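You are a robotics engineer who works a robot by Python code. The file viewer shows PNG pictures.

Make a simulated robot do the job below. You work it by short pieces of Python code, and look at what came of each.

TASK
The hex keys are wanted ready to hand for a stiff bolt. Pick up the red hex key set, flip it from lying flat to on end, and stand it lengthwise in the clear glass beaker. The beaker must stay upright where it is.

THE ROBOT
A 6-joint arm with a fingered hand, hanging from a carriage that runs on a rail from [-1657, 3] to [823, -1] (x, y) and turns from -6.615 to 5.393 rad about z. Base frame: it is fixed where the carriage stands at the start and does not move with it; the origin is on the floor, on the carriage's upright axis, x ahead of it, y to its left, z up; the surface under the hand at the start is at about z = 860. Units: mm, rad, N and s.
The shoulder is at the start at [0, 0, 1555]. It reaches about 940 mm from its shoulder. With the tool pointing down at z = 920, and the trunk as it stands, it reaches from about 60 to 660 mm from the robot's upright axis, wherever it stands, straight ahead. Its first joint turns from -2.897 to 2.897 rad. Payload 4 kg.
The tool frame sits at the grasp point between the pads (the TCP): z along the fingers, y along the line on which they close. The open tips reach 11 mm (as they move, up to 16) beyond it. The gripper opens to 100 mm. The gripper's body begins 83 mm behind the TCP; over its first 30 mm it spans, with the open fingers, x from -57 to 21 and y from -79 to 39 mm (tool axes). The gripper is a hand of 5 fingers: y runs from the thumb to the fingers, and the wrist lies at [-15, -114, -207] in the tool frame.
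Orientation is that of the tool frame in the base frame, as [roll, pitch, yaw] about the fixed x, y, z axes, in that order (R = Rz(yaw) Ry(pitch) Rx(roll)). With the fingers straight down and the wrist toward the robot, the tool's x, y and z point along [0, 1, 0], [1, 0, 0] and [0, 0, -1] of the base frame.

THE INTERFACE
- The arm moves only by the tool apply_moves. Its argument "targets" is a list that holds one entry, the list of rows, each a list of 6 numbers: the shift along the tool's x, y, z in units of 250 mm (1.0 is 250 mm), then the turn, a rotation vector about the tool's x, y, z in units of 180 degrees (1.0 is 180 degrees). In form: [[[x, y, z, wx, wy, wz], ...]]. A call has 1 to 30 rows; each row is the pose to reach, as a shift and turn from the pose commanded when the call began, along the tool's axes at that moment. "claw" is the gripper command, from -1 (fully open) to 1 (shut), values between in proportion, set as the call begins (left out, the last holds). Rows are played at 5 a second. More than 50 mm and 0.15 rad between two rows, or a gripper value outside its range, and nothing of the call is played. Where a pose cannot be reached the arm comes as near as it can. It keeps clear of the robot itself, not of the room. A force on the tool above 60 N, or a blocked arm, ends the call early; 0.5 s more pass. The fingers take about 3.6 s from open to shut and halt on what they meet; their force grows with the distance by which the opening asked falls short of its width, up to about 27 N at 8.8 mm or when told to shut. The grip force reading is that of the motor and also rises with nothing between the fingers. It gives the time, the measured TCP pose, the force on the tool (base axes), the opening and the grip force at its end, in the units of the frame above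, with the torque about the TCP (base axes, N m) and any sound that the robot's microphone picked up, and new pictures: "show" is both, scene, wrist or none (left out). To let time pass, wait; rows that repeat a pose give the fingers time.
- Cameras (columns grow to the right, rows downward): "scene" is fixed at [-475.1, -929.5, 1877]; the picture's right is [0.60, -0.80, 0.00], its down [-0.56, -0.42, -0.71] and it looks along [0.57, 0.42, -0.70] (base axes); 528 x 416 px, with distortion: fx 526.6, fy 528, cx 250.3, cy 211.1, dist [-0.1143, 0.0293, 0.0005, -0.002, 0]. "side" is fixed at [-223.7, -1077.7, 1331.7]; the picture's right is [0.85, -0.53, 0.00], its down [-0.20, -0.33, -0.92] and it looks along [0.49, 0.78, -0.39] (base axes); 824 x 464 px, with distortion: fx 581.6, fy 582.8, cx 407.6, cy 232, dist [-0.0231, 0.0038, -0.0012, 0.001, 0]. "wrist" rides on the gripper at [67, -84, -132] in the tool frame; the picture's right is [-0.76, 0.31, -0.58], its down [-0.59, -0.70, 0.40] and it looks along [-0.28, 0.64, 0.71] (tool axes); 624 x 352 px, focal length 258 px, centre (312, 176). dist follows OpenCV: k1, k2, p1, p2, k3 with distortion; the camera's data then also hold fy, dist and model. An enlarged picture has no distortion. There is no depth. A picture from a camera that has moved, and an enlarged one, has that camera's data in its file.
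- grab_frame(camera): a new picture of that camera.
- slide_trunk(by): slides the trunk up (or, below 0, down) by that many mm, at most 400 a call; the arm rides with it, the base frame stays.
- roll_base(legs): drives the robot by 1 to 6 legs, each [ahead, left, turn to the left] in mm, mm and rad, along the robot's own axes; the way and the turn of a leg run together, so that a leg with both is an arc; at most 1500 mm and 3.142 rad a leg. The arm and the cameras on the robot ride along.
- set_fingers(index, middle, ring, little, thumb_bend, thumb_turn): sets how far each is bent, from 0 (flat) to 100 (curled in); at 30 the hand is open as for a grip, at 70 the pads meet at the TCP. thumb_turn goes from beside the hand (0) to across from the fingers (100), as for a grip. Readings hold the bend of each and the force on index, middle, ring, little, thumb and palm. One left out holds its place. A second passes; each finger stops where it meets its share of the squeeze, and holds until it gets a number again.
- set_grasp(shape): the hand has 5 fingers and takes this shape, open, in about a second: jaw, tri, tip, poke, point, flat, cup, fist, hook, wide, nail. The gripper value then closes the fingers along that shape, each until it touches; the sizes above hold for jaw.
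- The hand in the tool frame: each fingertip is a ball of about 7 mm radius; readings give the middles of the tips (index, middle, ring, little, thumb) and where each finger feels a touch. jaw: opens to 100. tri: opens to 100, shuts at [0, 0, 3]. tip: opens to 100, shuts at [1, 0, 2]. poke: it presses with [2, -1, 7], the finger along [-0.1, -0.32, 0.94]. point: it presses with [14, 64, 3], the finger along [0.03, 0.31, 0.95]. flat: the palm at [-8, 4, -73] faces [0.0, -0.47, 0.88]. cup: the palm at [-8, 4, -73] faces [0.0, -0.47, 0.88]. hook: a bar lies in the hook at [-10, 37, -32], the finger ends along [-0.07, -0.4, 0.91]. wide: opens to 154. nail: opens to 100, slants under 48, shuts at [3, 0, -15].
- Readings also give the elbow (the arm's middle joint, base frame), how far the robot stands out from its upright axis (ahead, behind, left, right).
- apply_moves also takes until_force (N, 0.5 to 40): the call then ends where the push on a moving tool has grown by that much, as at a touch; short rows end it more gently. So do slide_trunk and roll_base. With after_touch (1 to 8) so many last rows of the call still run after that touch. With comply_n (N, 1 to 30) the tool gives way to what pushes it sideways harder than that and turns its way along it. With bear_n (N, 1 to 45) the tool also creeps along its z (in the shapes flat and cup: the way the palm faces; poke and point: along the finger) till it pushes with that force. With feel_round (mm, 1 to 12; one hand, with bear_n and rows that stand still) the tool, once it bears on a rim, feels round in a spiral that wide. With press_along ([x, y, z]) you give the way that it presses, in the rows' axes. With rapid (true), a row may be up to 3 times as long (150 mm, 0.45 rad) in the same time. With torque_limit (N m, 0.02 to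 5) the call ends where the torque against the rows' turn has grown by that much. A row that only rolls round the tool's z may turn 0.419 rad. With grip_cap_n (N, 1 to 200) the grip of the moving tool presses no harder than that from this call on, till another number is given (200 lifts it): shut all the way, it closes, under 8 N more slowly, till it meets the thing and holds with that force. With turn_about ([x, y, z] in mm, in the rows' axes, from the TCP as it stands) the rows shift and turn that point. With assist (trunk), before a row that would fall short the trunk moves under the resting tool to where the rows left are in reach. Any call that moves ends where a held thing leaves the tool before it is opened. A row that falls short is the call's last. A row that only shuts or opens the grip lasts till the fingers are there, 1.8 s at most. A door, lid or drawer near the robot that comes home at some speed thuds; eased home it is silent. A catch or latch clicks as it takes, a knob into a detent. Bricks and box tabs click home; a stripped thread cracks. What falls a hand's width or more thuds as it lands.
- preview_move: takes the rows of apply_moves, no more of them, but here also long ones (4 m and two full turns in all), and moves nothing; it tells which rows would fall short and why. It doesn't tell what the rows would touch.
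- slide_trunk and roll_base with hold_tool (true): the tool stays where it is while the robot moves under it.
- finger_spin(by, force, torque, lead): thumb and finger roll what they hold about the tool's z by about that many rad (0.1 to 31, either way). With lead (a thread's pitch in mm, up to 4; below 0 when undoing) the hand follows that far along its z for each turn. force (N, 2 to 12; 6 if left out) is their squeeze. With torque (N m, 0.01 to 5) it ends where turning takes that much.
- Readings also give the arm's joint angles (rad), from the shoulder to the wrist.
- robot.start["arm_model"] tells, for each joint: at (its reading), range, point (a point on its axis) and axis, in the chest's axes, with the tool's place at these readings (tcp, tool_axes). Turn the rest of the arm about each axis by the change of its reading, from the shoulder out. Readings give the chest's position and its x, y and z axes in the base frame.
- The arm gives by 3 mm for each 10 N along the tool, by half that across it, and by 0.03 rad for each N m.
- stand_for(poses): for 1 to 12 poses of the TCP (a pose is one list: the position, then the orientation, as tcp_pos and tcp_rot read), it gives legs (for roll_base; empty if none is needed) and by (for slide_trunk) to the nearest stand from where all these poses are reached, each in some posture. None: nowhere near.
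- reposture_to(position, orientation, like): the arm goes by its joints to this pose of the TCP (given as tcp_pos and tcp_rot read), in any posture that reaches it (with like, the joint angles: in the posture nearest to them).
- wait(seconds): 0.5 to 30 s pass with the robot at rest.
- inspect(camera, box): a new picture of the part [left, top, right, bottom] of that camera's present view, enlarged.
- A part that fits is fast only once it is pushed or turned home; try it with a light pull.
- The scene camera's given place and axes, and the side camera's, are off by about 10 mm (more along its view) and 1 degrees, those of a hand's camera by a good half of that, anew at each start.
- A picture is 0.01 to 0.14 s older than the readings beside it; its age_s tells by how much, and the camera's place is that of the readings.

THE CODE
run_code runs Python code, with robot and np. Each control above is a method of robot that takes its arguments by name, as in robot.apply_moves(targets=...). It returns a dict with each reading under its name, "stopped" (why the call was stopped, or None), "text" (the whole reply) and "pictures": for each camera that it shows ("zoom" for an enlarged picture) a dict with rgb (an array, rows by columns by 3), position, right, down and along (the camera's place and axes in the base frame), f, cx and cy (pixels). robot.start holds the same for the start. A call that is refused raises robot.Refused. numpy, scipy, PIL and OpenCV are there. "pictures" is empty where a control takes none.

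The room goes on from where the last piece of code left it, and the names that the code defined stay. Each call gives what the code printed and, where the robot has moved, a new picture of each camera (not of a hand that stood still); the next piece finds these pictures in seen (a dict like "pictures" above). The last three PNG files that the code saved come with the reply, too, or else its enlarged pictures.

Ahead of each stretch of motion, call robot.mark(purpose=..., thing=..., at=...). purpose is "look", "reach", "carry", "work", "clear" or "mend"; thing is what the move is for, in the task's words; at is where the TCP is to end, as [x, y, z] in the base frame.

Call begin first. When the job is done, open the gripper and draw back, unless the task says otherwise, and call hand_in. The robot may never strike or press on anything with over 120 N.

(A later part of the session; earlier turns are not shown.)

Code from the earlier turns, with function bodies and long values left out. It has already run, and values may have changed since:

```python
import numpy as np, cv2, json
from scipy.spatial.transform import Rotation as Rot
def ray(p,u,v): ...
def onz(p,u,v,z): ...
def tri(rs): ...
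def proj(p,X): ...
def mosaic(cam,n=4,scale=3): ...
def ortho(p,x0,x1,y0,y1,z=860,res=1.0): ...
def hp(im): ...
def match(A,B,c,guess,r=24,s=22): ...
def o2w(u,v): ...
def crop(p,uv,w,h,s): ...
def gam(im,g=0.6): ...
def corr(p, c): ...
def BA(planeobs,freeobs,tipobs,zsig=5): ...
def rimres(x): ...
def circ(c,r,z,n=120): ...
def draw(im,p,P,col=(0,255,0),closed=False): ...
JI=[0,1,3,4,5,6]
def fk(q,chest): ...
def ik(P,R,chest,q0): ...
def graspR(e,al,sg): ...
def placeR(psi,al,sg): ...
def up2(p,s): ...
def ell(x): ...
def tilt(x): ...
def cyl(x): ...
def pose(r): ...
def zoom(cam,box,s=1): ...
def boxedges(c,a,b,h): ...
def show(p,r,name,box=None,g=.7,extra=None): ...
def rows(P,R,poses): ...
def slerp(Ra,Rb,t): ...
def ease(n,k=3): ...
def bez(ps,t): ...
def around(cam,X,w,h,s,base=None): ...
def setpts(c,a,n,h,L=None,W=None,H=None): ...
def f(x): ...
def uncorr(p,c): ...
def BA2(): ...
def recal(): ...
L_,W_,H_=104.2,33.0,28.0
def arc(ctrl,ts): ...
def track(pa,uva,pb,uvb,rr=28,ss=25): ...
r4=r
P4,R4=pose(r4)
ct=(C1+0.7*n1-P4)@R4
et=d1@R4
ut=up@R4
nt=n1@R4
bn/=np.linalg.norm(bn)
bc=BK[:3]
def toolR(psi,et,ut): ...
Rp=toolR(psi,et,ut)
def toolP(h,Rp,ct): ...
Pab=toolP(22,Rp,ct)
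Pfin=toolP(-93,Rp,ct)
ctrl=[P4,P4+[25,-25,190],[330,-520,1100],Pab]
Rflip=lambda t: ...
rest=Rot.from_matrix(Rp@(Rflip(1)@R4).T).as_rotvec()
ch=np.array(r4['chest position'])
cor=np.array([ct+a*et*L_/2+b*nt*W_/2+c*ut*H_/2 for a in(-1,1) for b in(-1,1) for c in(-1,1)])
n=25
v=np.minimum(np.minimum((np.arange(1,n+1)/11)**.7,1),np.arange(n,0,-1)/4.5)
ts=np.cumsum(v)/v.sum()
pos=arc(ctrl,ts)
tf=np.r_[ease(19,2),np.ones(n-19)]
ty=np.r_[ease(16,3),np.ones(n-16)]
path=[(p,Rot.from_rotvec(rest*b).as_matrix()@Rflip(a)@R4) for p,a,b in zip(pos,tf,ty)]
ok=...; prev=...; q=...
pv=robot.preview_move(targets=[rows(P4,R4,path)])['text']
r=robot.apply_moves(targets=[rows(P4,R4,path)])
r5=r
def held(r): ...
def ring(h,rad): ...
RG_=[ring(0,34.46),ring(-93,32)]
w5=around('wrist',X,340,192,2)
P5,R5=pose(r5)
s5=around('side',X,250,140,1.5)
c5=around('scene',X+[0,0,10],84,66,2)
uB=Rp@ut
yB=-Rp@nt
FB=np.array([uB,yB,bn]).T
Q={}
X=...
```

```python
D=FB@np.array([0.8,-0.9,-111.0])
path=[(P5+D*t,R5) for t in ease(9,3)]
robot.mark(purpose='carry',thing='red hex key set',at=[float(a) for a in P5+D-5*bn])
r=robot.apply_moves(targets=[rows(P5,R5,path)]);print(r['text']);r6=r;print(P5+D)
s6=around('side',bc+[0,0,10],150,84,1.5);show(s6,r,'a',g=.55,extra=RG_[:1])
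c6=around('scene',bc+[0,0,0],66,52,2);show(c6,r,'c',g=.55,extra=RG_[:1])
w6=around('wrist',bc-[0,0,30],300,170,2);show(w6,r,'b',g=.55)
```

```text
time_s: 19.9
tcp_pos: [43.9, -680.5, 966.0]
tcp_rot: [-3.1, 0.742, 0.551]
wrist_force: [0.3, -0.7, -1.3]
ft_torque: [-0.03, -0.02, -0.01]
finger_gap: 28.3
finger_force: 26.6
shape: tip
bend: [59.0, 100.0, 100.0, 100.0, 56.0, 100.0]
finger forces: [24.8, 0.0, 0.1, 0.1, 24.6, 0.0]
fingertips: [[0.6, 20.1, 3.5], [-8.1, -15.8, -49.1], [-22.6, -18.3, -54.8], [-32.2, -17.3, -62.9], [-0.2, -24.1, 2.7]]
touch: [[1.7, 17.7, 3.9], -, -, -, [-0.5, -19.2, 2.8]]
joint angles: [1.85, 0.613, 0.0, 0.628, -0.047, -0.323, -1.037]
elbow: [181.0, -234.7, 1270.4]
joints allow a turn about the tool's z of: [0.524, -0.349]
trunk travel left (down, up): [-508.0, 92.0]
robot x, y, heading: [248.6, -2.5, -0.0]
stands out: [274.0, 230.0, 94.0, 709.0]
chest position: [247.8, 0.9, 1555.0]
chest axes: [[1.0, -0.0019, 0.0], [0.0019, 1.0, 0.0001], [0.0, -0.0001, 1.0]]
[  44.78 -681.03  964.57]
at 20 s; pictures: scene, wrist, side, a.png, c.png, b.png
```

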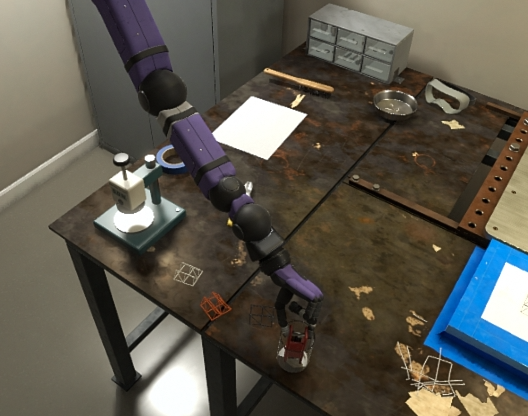

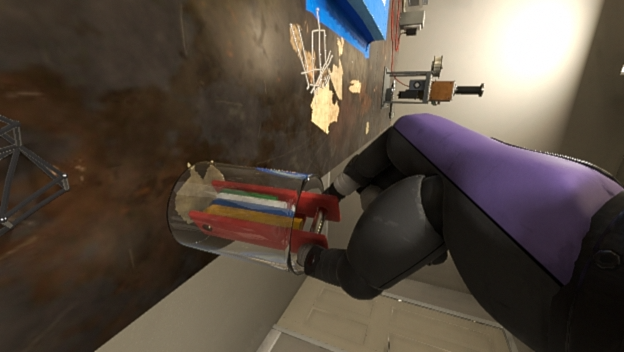

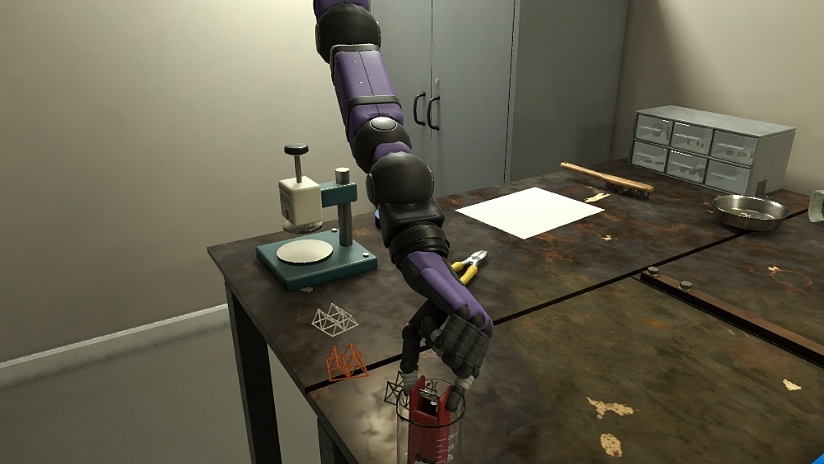

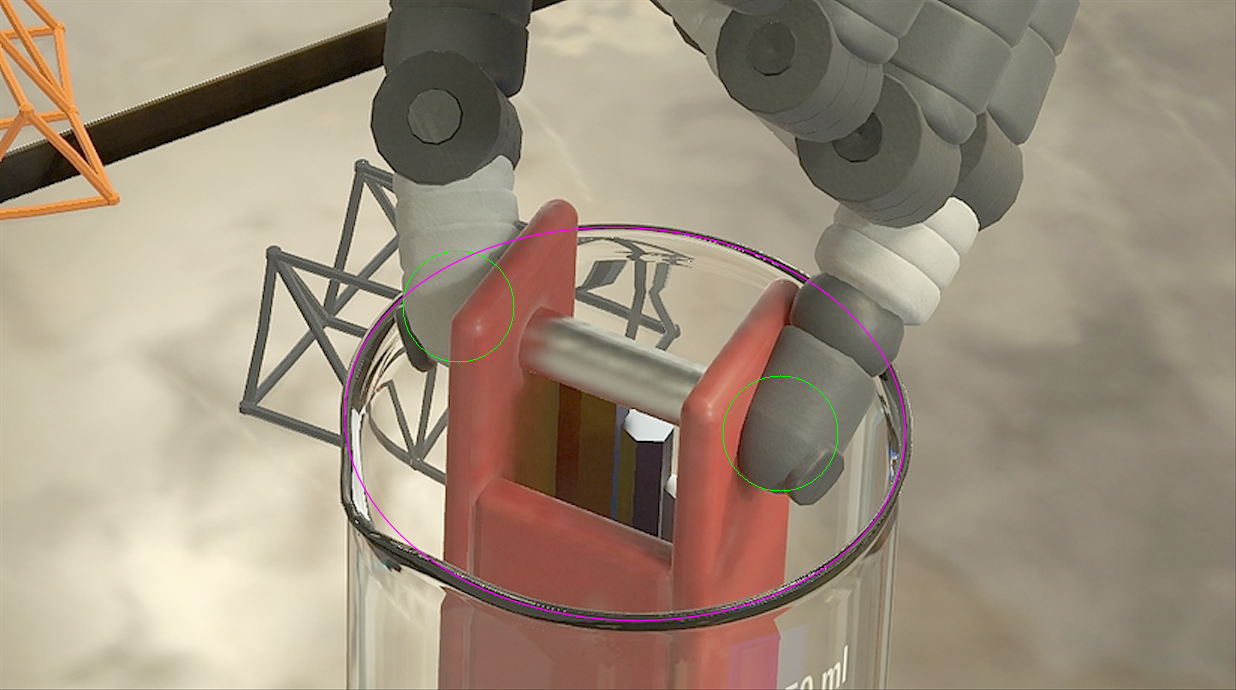

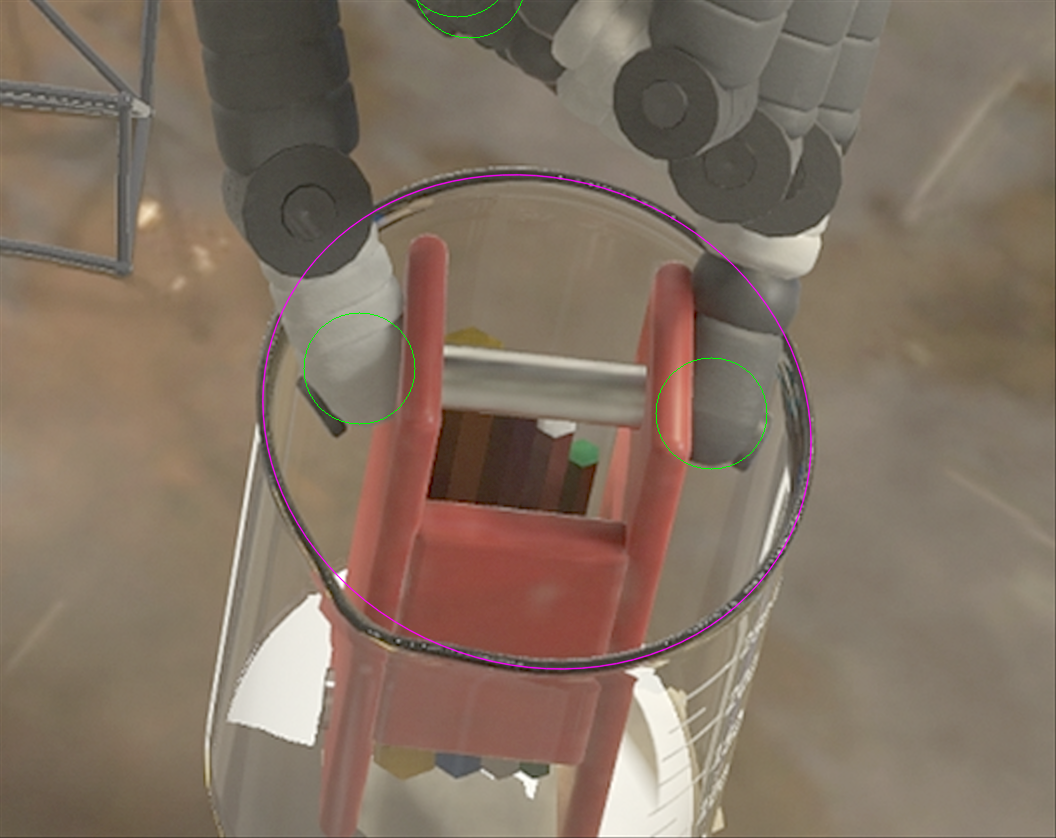

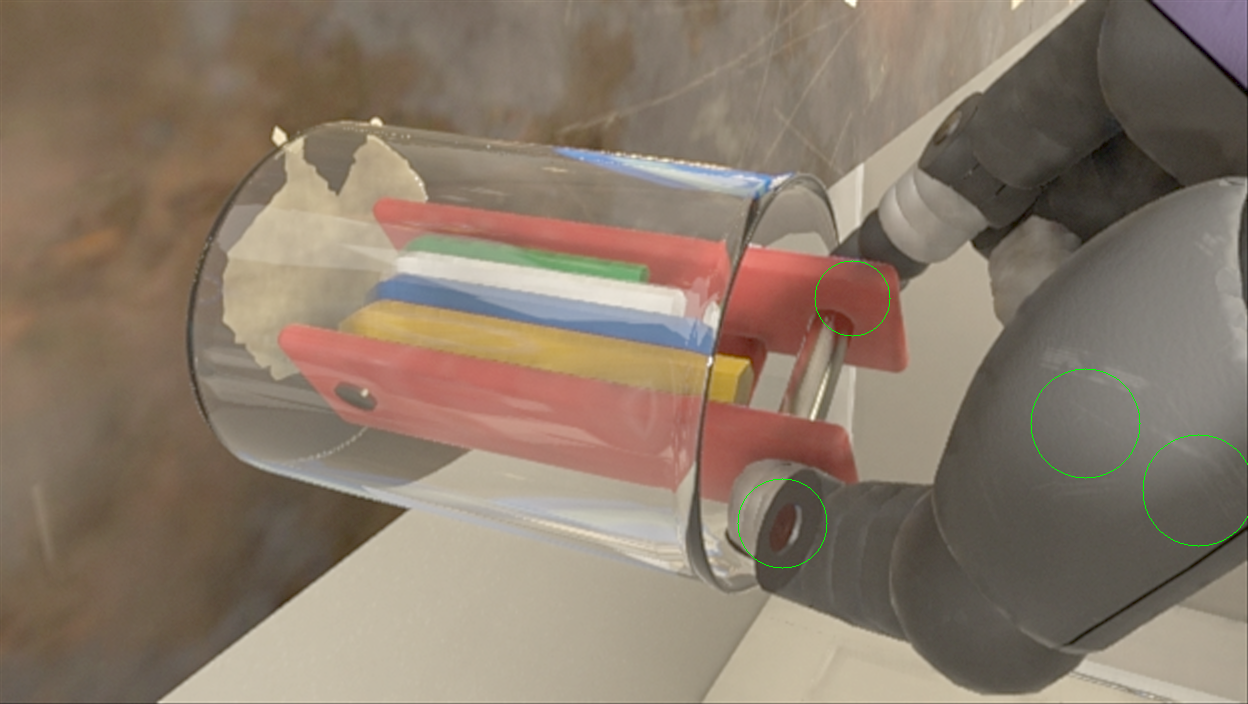

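```python
for k,a,b in(('tnail',(417,340),(322,406)),('inail',(815,476),(751,441)),('iTn',(701,407),(672,440))):
    X,e=tri([ray(s6,*a),ray(c6,*b)]);print(k,(X-bc)@FB,(X-bc)@FB-Q[k])
P6,R6=pose(r6)
path=[(P6+FB@np.array([0,min(1.6,0.8*i),-1.0*i]),R6) for i in range(1,10)]
robot.mark(purpose='carry',thing='red hex key set',at=[float(a) for a in path[6][0]])
r=robot.apply_moves(targets=[rows(P6,R6,path)],until_force=1.8);print(r['text']);r7=r
s7=around('side',bc+[0,0,10],150,84,1.5);show(s7,r,'a',g=.55,extra=RG_[:1])
c7=around('scene',bc+[0,0,0],66,52,2);show(c7,r,'c',g=.55,extra=RG_[:1])
w7=around('wrist',bc-[0,0,30],300,170,2);show(w7,r,'b',g=.55)
```

```text
tnail [ -3.79 -27.05   2.87] [   0.38   -1.53 -111.09]
inail [-2.01 26.58  3.57] [   1.06   -2.28 -112.37]
iTn [-10.62  15.31  16.33] [   2.07   -1.86 -111.26]
time_s: 21.6
tcp_pos: [45.9, -681.7, 962.4]
tcp_rot: [-3.1, 0.742, 0.551]
wrist_force: [0.2, 0.5, -1.1]
ft_torque: [0.03, 0.0, 0.0]
finger_gap: 28.3
finger_force: 27.0
shape: tip
bend: [59.0, 100.0, 100.0, 100.0, 56.0, 100.0]
finger forces: [24.8, 0.1, 0.0, 0.1, 24.6, 0.0]
fingertips: [[0.6, 20.1, 3.5], [-8.1, -15.8, -49.1], [-22.6, -18.3, -54.8], [-32.2, -17.3, -62.9], [1.0, -23.8, 3.7]]
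touch: [[1.0, 17.5, 4.0], -, -, -, [1.1, -19.2, 2.5]]
joint angles: [1.847, 0.632, 0.0, 0.581, -0.044, -0.295, -1.037]
elbow: [181.3, -240.6, 1279.8]
joints allow a turn about the tool's z of: [0.524, -0.349]
trunk travel left (down, up): [-508.0, 92.0]
robot x, y, heading: [248.6, -2.5, -0.0]
stands out: [274.0, 228.0, 94.0, 711.0]
chest position: [247.8, 0.9, 1555.0]
chest axes: [[1.0, -0.0018, 0.0], [0.0018, 1.0, 0.0001], [0.0, -0.0001, 1.0]]
stopped in row 6: the force on the tool changed by as much as was asked; the commanded pose now lies on the row's line, as far along as the tool got
at 22 s; pictures: scene, wrist, side, a.png, c.png, b.png
```

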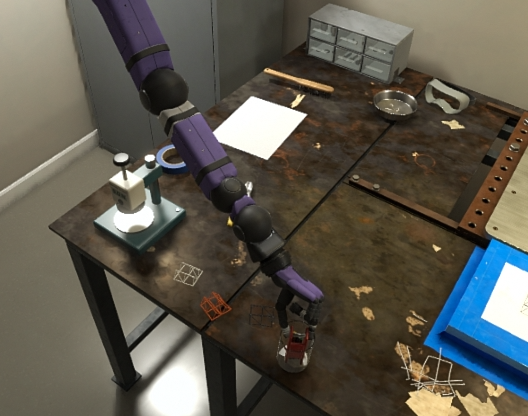

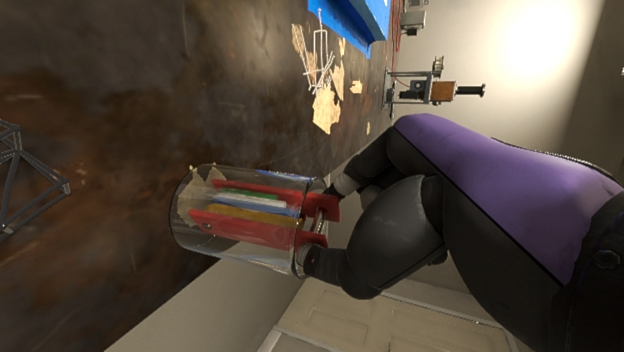

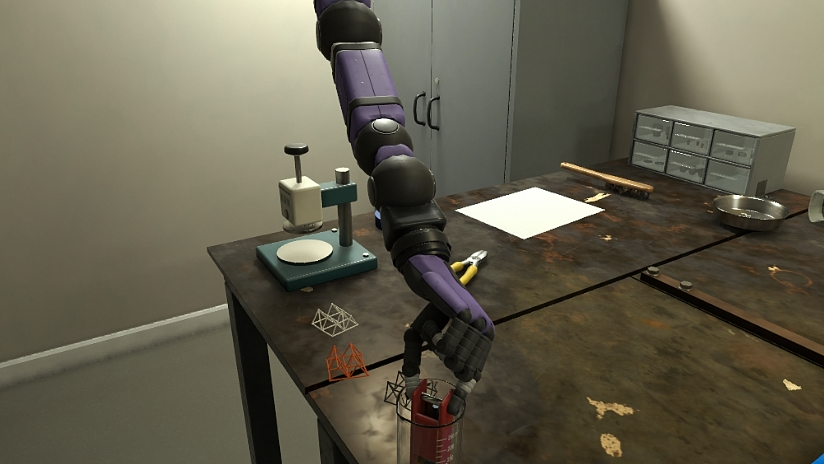

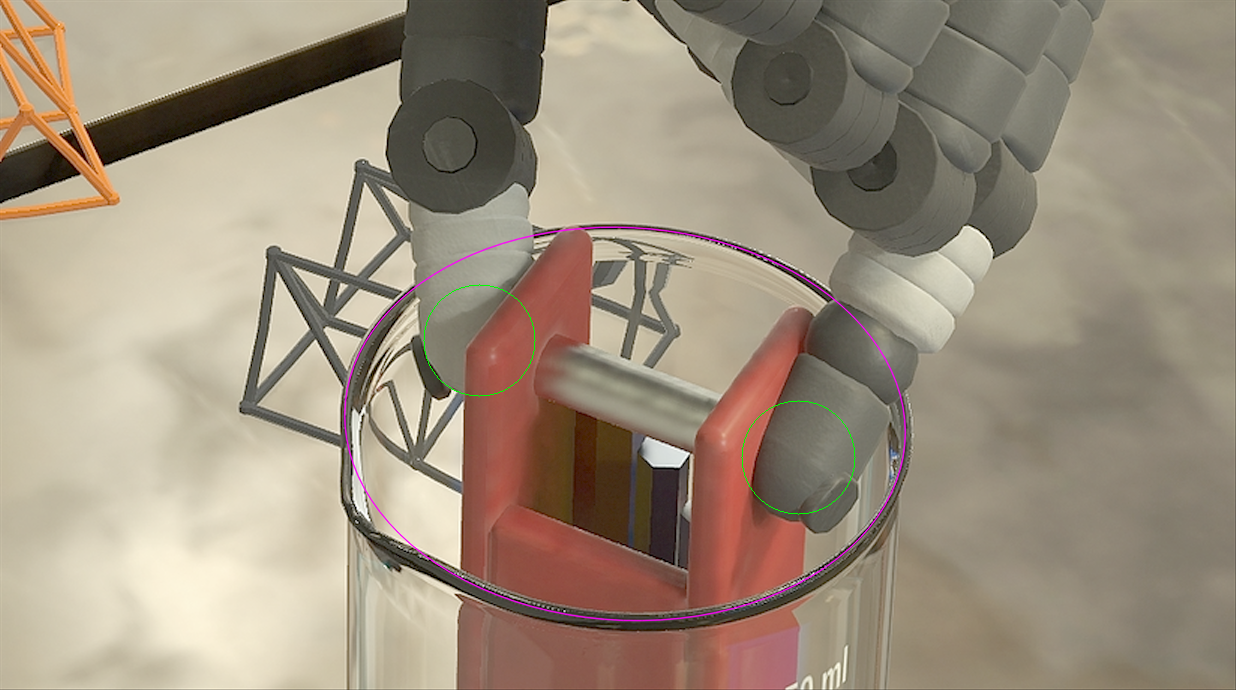

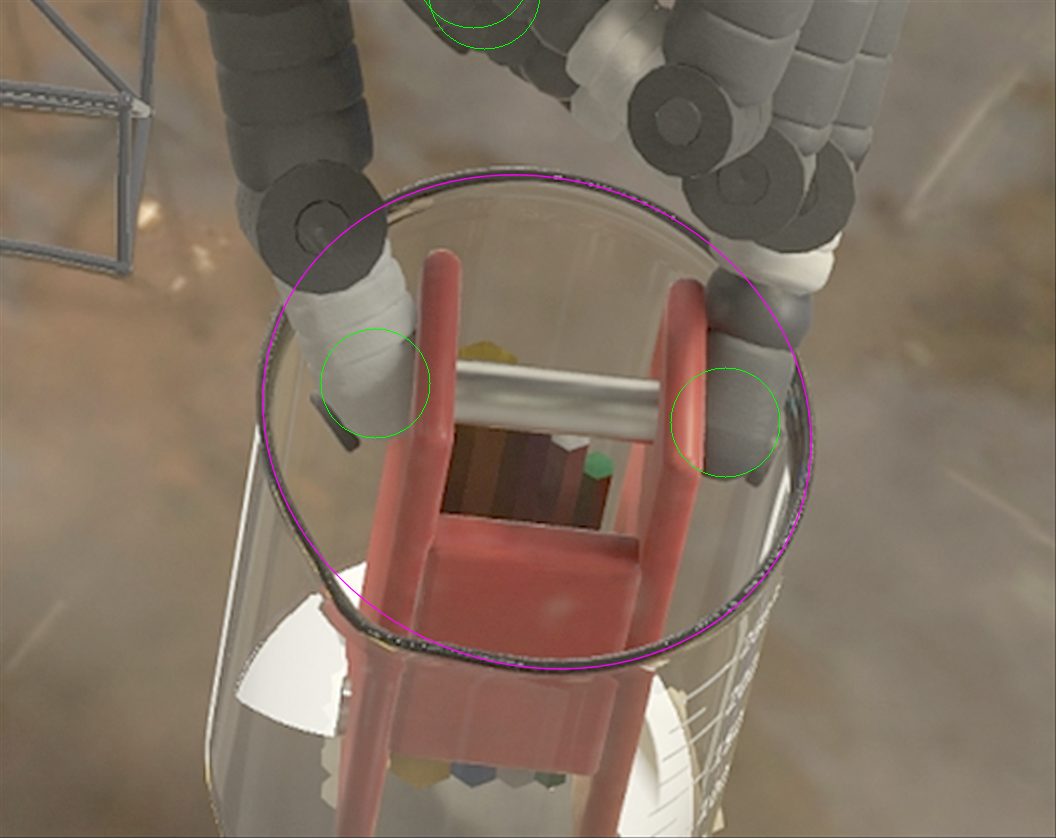

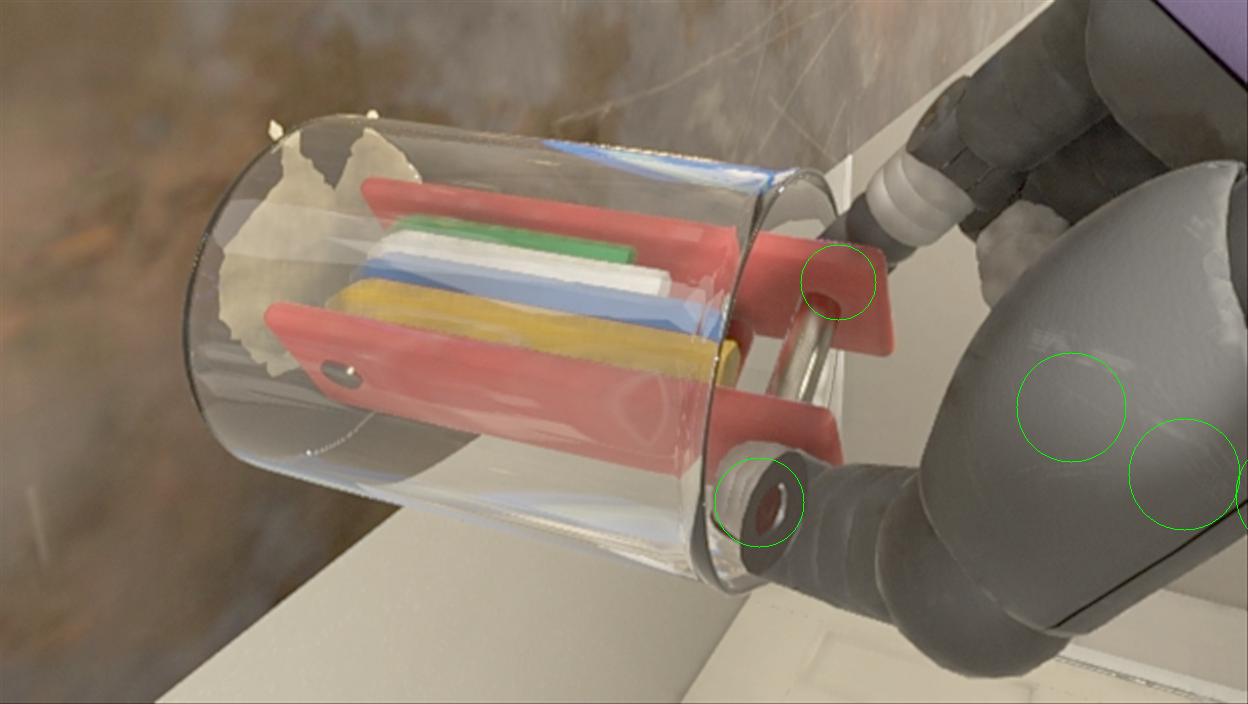

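```python
P7,R7=pose(r7)
Pout=P7+FB@np.array([45,-15,115])
robot.mark(purpose='clear',thing='red hex key set',at=[float(a) for a in Pout])
r=robot.apply_moves(targets=[rows(P7,R7,[(P7+FB@np.array([0,-1.0,0]),R7)])],claw=0.28);print(r['text']);r8=r
s8=around('side',bc+[0,0,10],150,84,1.5);show(s8,r,'a',g=.55,extra=RG_[:1])
c8=around('scene',bc+[0,0,0],66,52,2);show(c8,r,'c',g=.55,extra=RG_[:1])
w8=around('wrist',bc-[0,0,30],300,170,2);show(w8,r,'b',g=.55)
```

```text
time_s: 22.9
tcp_pos: [44.0, -681.6, 961.6]
tcp_rot: [-3.1, 0.742, 0.551]
wrist_force: [-1.1, 0.1, -0.6]
ft_torque: [0.01, 0.03, 0.02]
finger_gap: 37.5
finger_force: 0.1
shape: tip
bend: [57.0, 100.0, 100.0, 100.0, 54.0, 100.0]
finger forces: [3.4, 0.0, 0.0, 0.1, 2.9, 0.0]
fingertips: [[0.3, 23.6, 3.7], [-8.1, -15.8, -49.1], [-22.5, -20.0, -55.4], [-33.8, -18.2, -63.1], [1.7, -26.7, 1.9]]
touch: [[2.5, 26.2, 4.0], -, -, -, [2.9, -29.7, 3.8]]
joint angles: [1.85, 0.627, 0.0, 0.59, -0.045, -0.298, -1.038]
elbow: [179.3, -237.6, 1276.0]
joints allow a turn about the tool's z of: [0.524, -0.349]
trunk travel left (down, up): [-508.0, 92.0]
robot x, y, heading: [248.6, -2.5, -0.0]
stands out: [274.0, 230.0, 94.0, 712.0]
chest position: [247.7, 0.8, 1555.0]
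chest axes: [[1.0, -0.0019, -0.0001], [0.0019, 1.0, 0.0], [0.0001, 0.0, 1.0]]
at 23 s; pictures: scene, wrist, side, a.png, c.png, b.png
```

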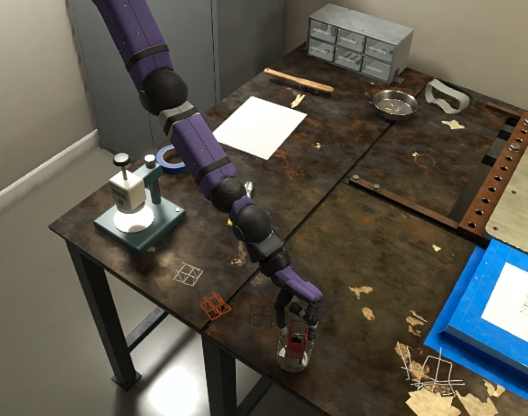

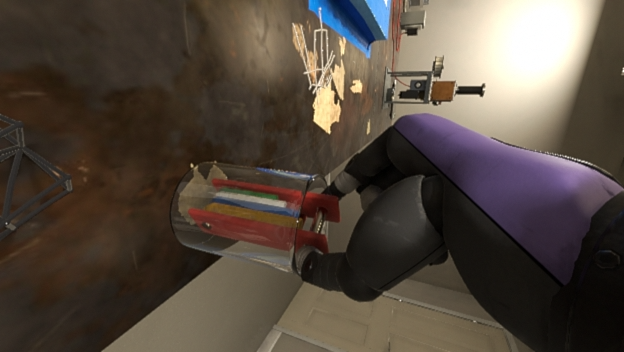

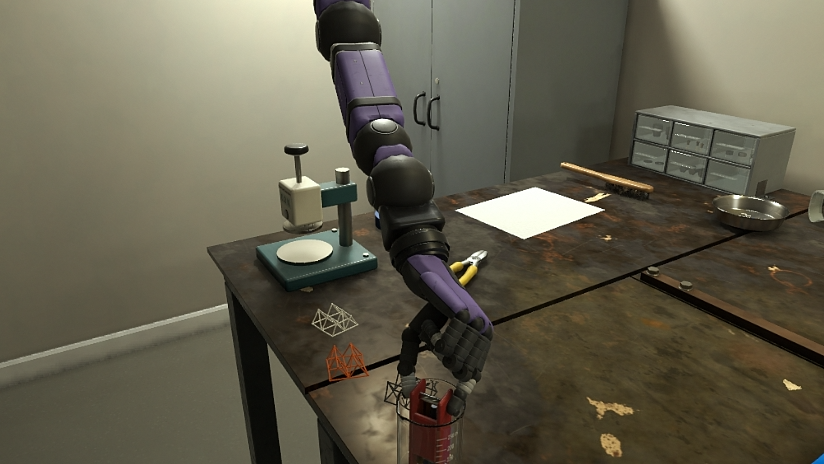

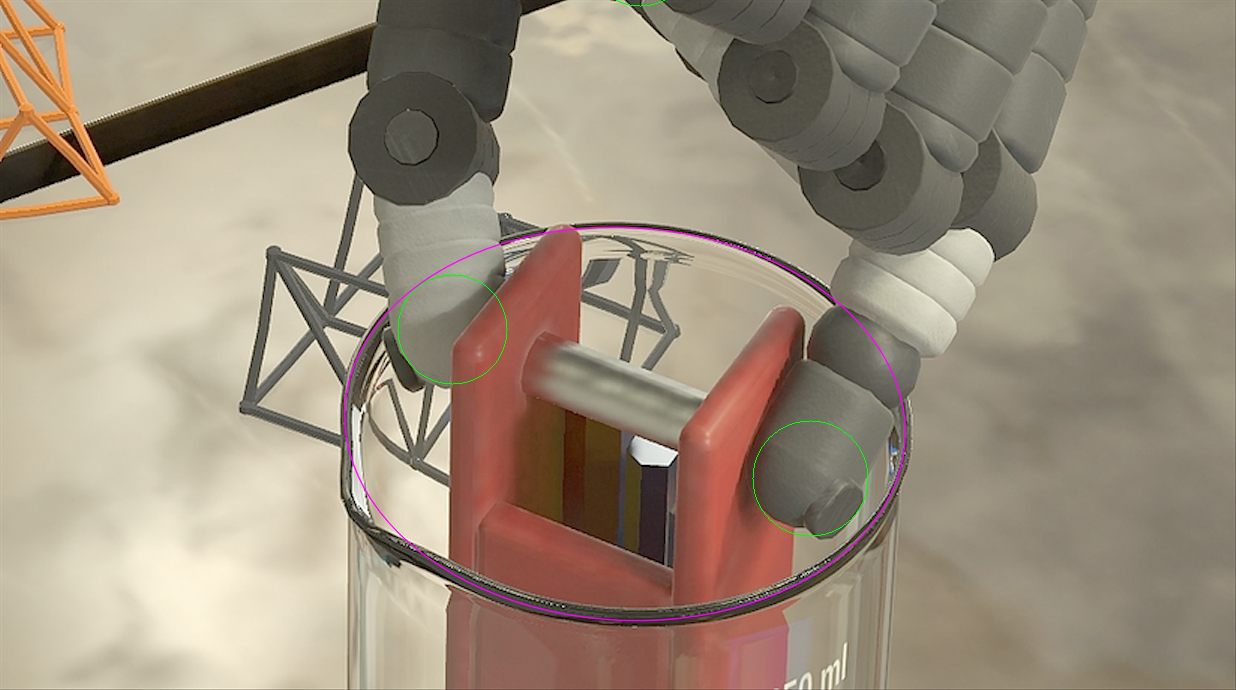

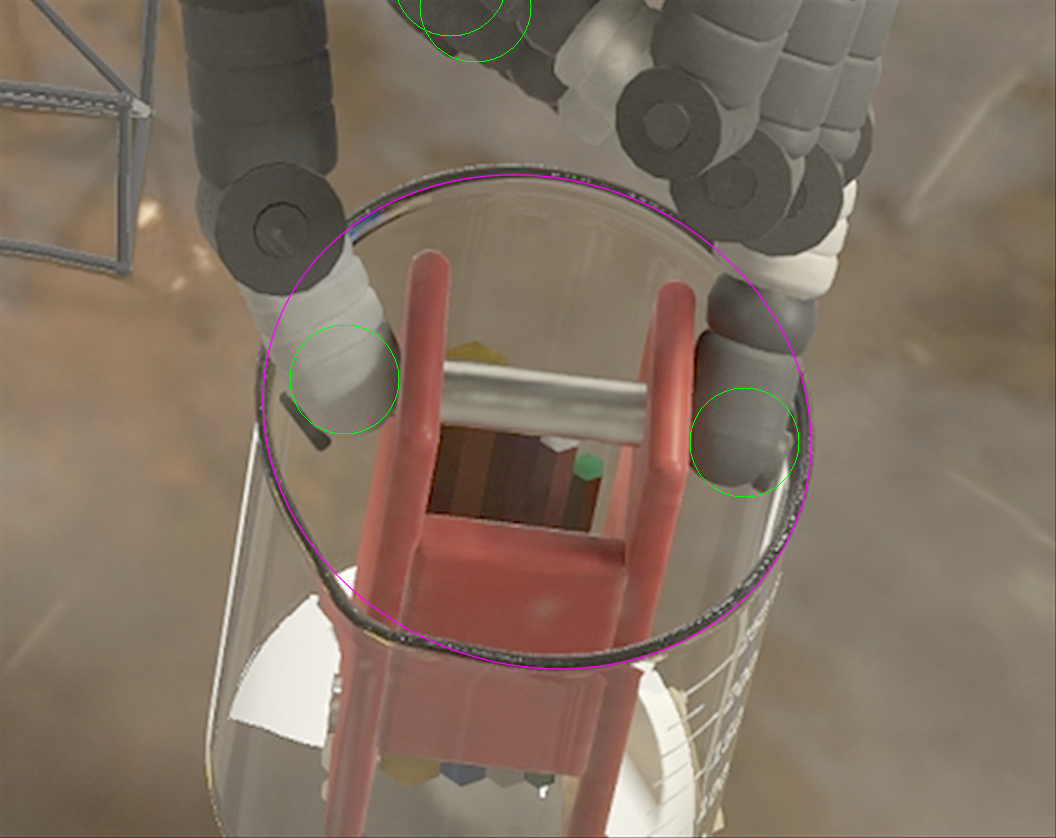

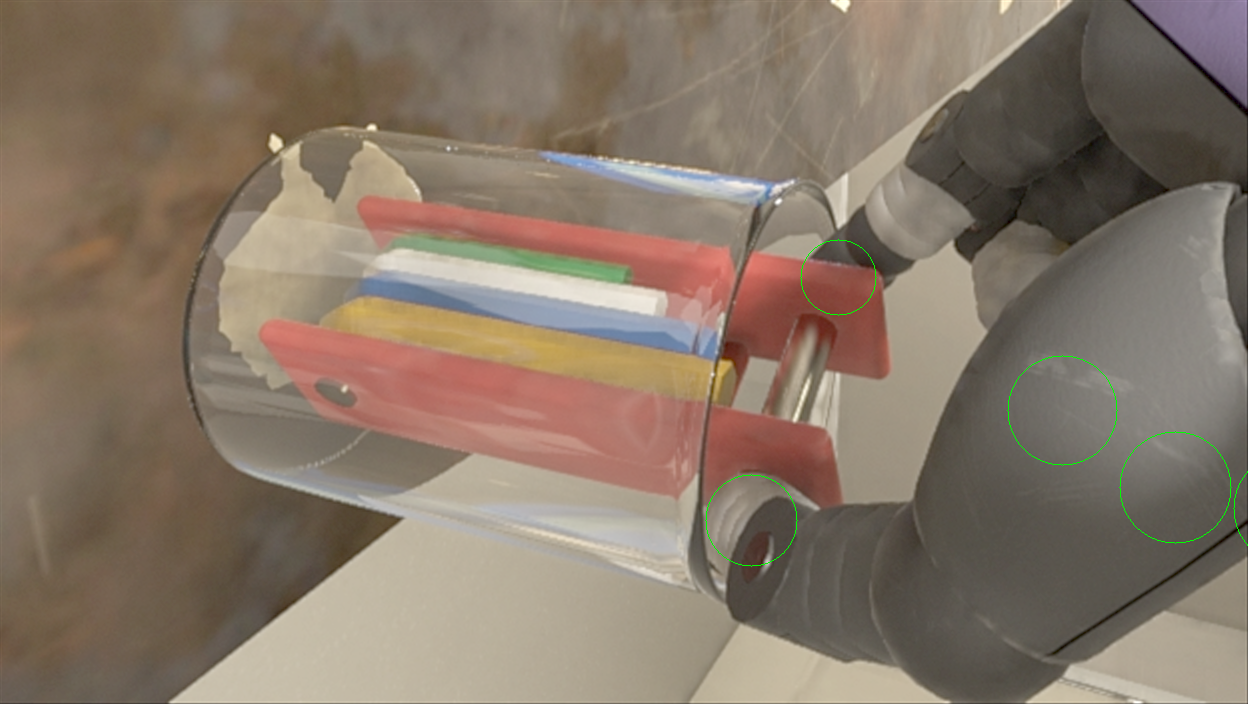

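```python
P8,R8=pose(r8)
robot.mark(purpose='mend',thing='red hex key set',at=[float(a) for a in P8+2.7*bn])
r=robot.apply_moves(targets=[rows(P8,R8,[(P8,R8),(P8+1.3*bn,R8),(P8+2.7*bn,R8)])],claw=0.36);print(r['text']);r9=r
s9=around('side',bc+[0,0,10],150,84,1.5);show(s9,r,'a',g=.55,extra=RG_[:1])
c9=around('scene',bc+[0,0,0],66,52,2);show(c9,r,'c',g=.55,extra=RG_[:1])
```

```text
time_s: 24.2
tcp_pos: [43.3, -680.9, 964.0]
tcp_rot: [-3.099, 0.741, 0.552]
wrist_force: [0.4, -0.1, -1.4]
ft_torque: [-0.04, 0.0, -0.02]
finger_gap: 35.5
finger_force: 6.8
shape: tip
bend: [58.0, 99.0, 100.0, 100.0, 56.0, 100.0]
finger forces: [3.6, 0.1, 0.1, 0.1, 3.5, 0.0]
fingertips: [[-0.4, 22.7, 2.8], [-8.7, -15.4, -44.3], [-22.7, -19.0, -51.8], [-32.3, -16.8, -59.6], [1.1, -25.4, 3.0]]
touch: [[0.2, 17.0, 4.1], -, -, -, [1.0, -18.7, 2.5]]
joint angles: [1.85, 0.621, 0.0, 0.606, -0.045, -0.309, -1.037]
elbow: [180.3, -238.0, 1274.1]
joints allow a turn about the tool's z of: [0.524, -0.349]
trunk travel left (down, up): [-508.0, 92.0]
robot x, y, heading: [248.6, -2.5, -0.0]
stands out: [274.0, 229.0, 94.0, 711.0]
chest position: [247.8, 0.9, 1555.0]
chest axes: [[1.0, -0.0019, 0.0], [0.0019, 1.0, 0.0001], [0.0, -0.0001, 1.0]]
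at 24 s; pictures: scene, wrist, side, a.png, c.png
```

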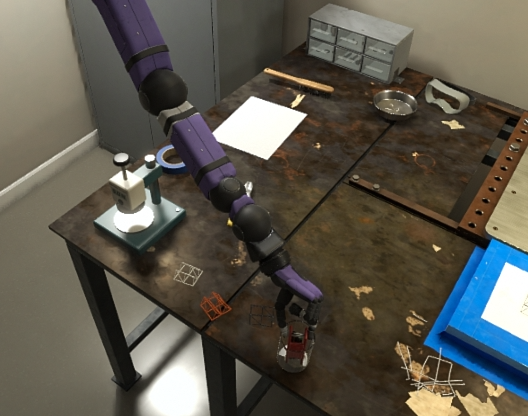

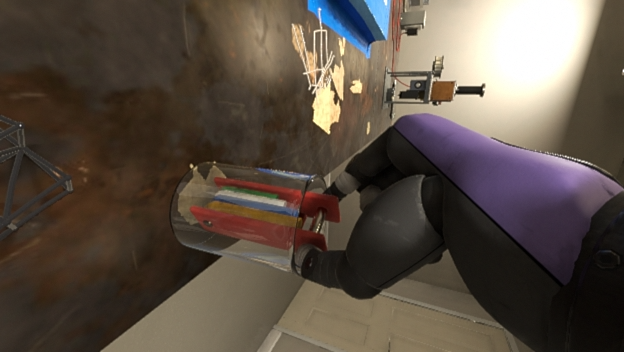

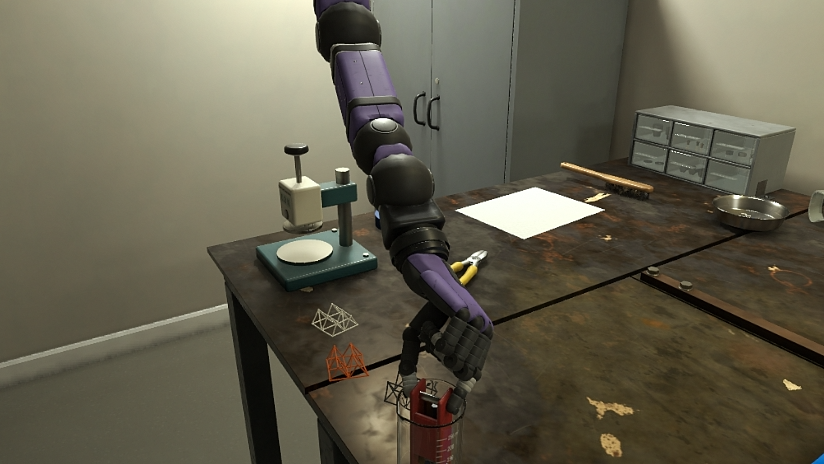

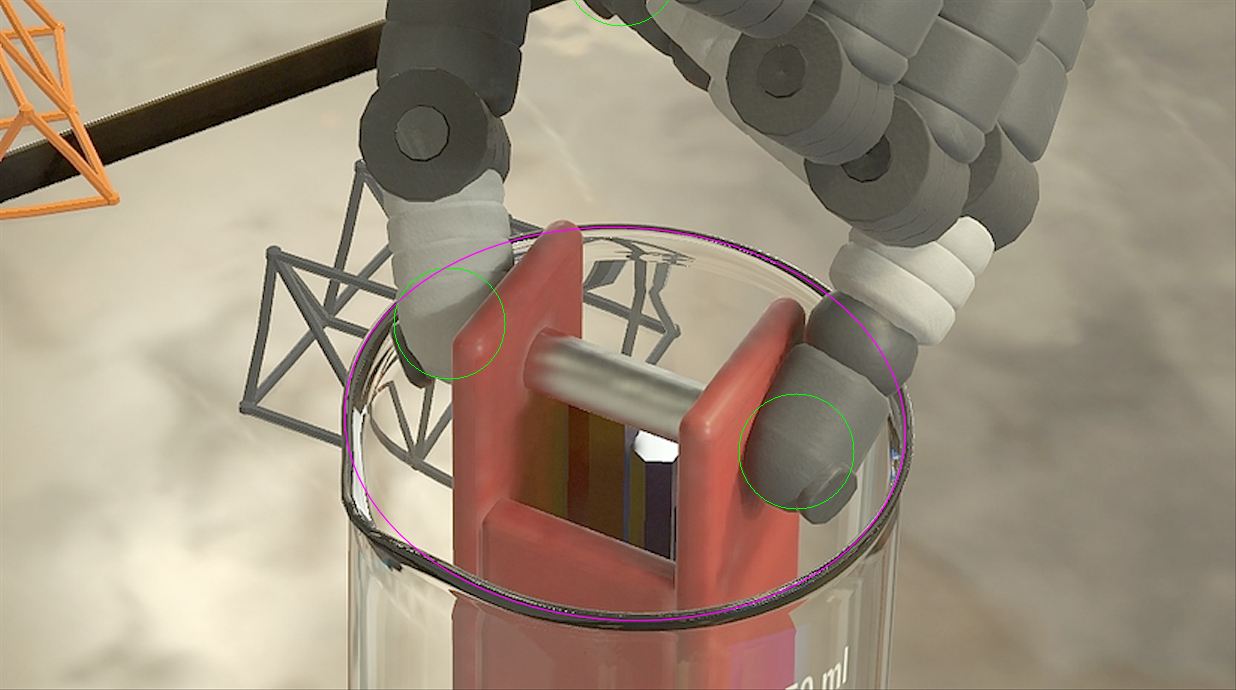

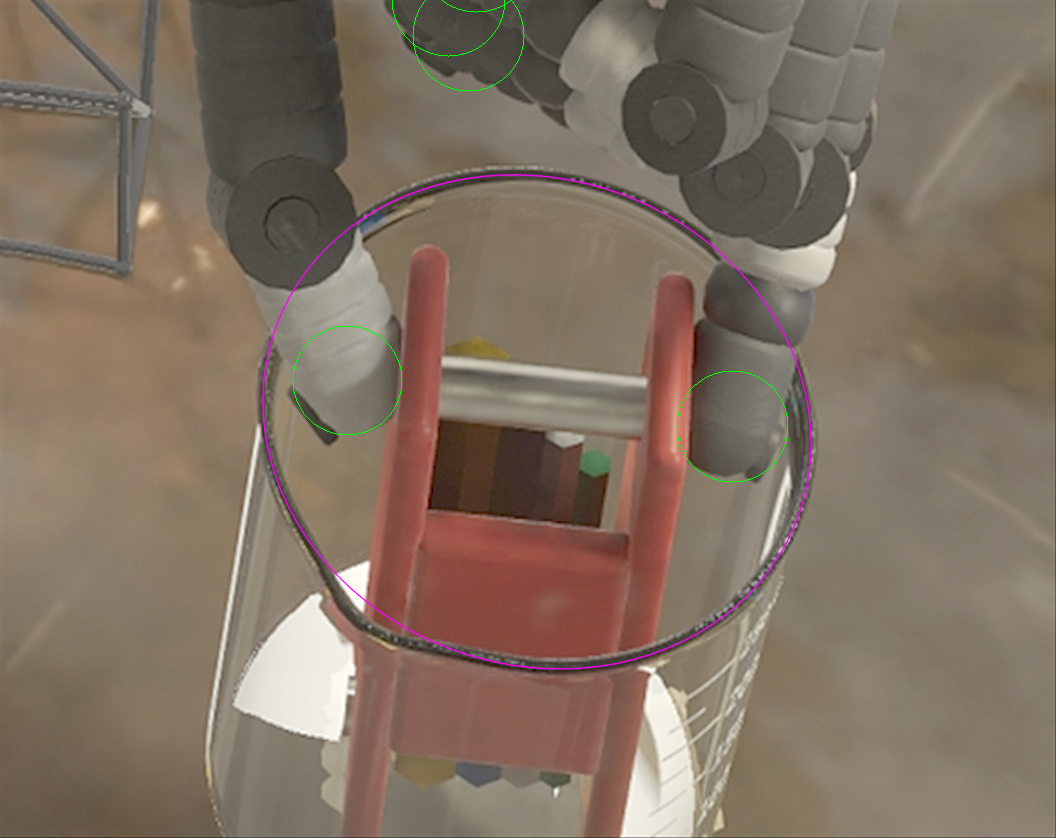

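```python
P9,R9=pose(r9)
robot.mark(purpose='clear',thing='red hex key set',at=[float(a) for a in Pout])
r=robot.apply_moves(targets=[rows(P9,R9,[(P9+1.5*bn,R9),(P9+2.5*bn,R9)])],claw=0.295);print(r['text']);r10=r
s10=around('side',bc+[0,0,10],150,84,1.5);show(s10,r,'a',g=.55,extra=RG_[:1])
c10=around('scene',bc+[0,0,0],66,52,2);show(c10,r,'c',g=.55,extra=RG_[:1])
```

```text
time_s: 25.1
tcp_pos: [44.7, -680.7, 966.9]
tcp_rot: [-3.1, 0.742, 0.549]
wrist_force: [0.0, -0.1, -1.0]
ft_torque: [0.0, -0.04, -0.03]
finger_gap: 34.1
finger_force: 0.1
shape: tip
bend: [55.0, 100.0, 100.0, 100.0, 56.0, 100.0]
finger forces: [0.8, 0.1, 0.0, 0.0, 0.4, 0.0]
fingertips: [[-0.5, 23.9, 4.2], [-8.1, -17.3, -45.9], [-22.7, -19.0, -51.8], [-31.8, -16.5, -61.2], [1.0, -25.9, 3.2]]
touch: [[-0.1, 18.4, 4.3], -, -, -, [1.1, -17.6, 3.2]]
joint angles: [1.848, 0.613, 0.0, 0.634, -0.044, -0.326, -1.035]
elbow: [181.5, -233.2, 1274.2]
joints allow a turn about the tool's z of: [0.524, -0.349]
trunk travel left (down, up): [-508.0, 92.0]
robot x, y, heading: [248.6, -2.5, -0.0]
stands out: [274.0, 229.0, 94.0, 714.0]
chest position: [247.8, 0.8, 1555.0]
chest axes: [[1.0, -0.0019, 0.0], [0.0019, 1.0, 0.0], [0.0, 0.0, 1.0]]
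at 25 s; pictures: scene, wrist, side, a.png, c.png
```

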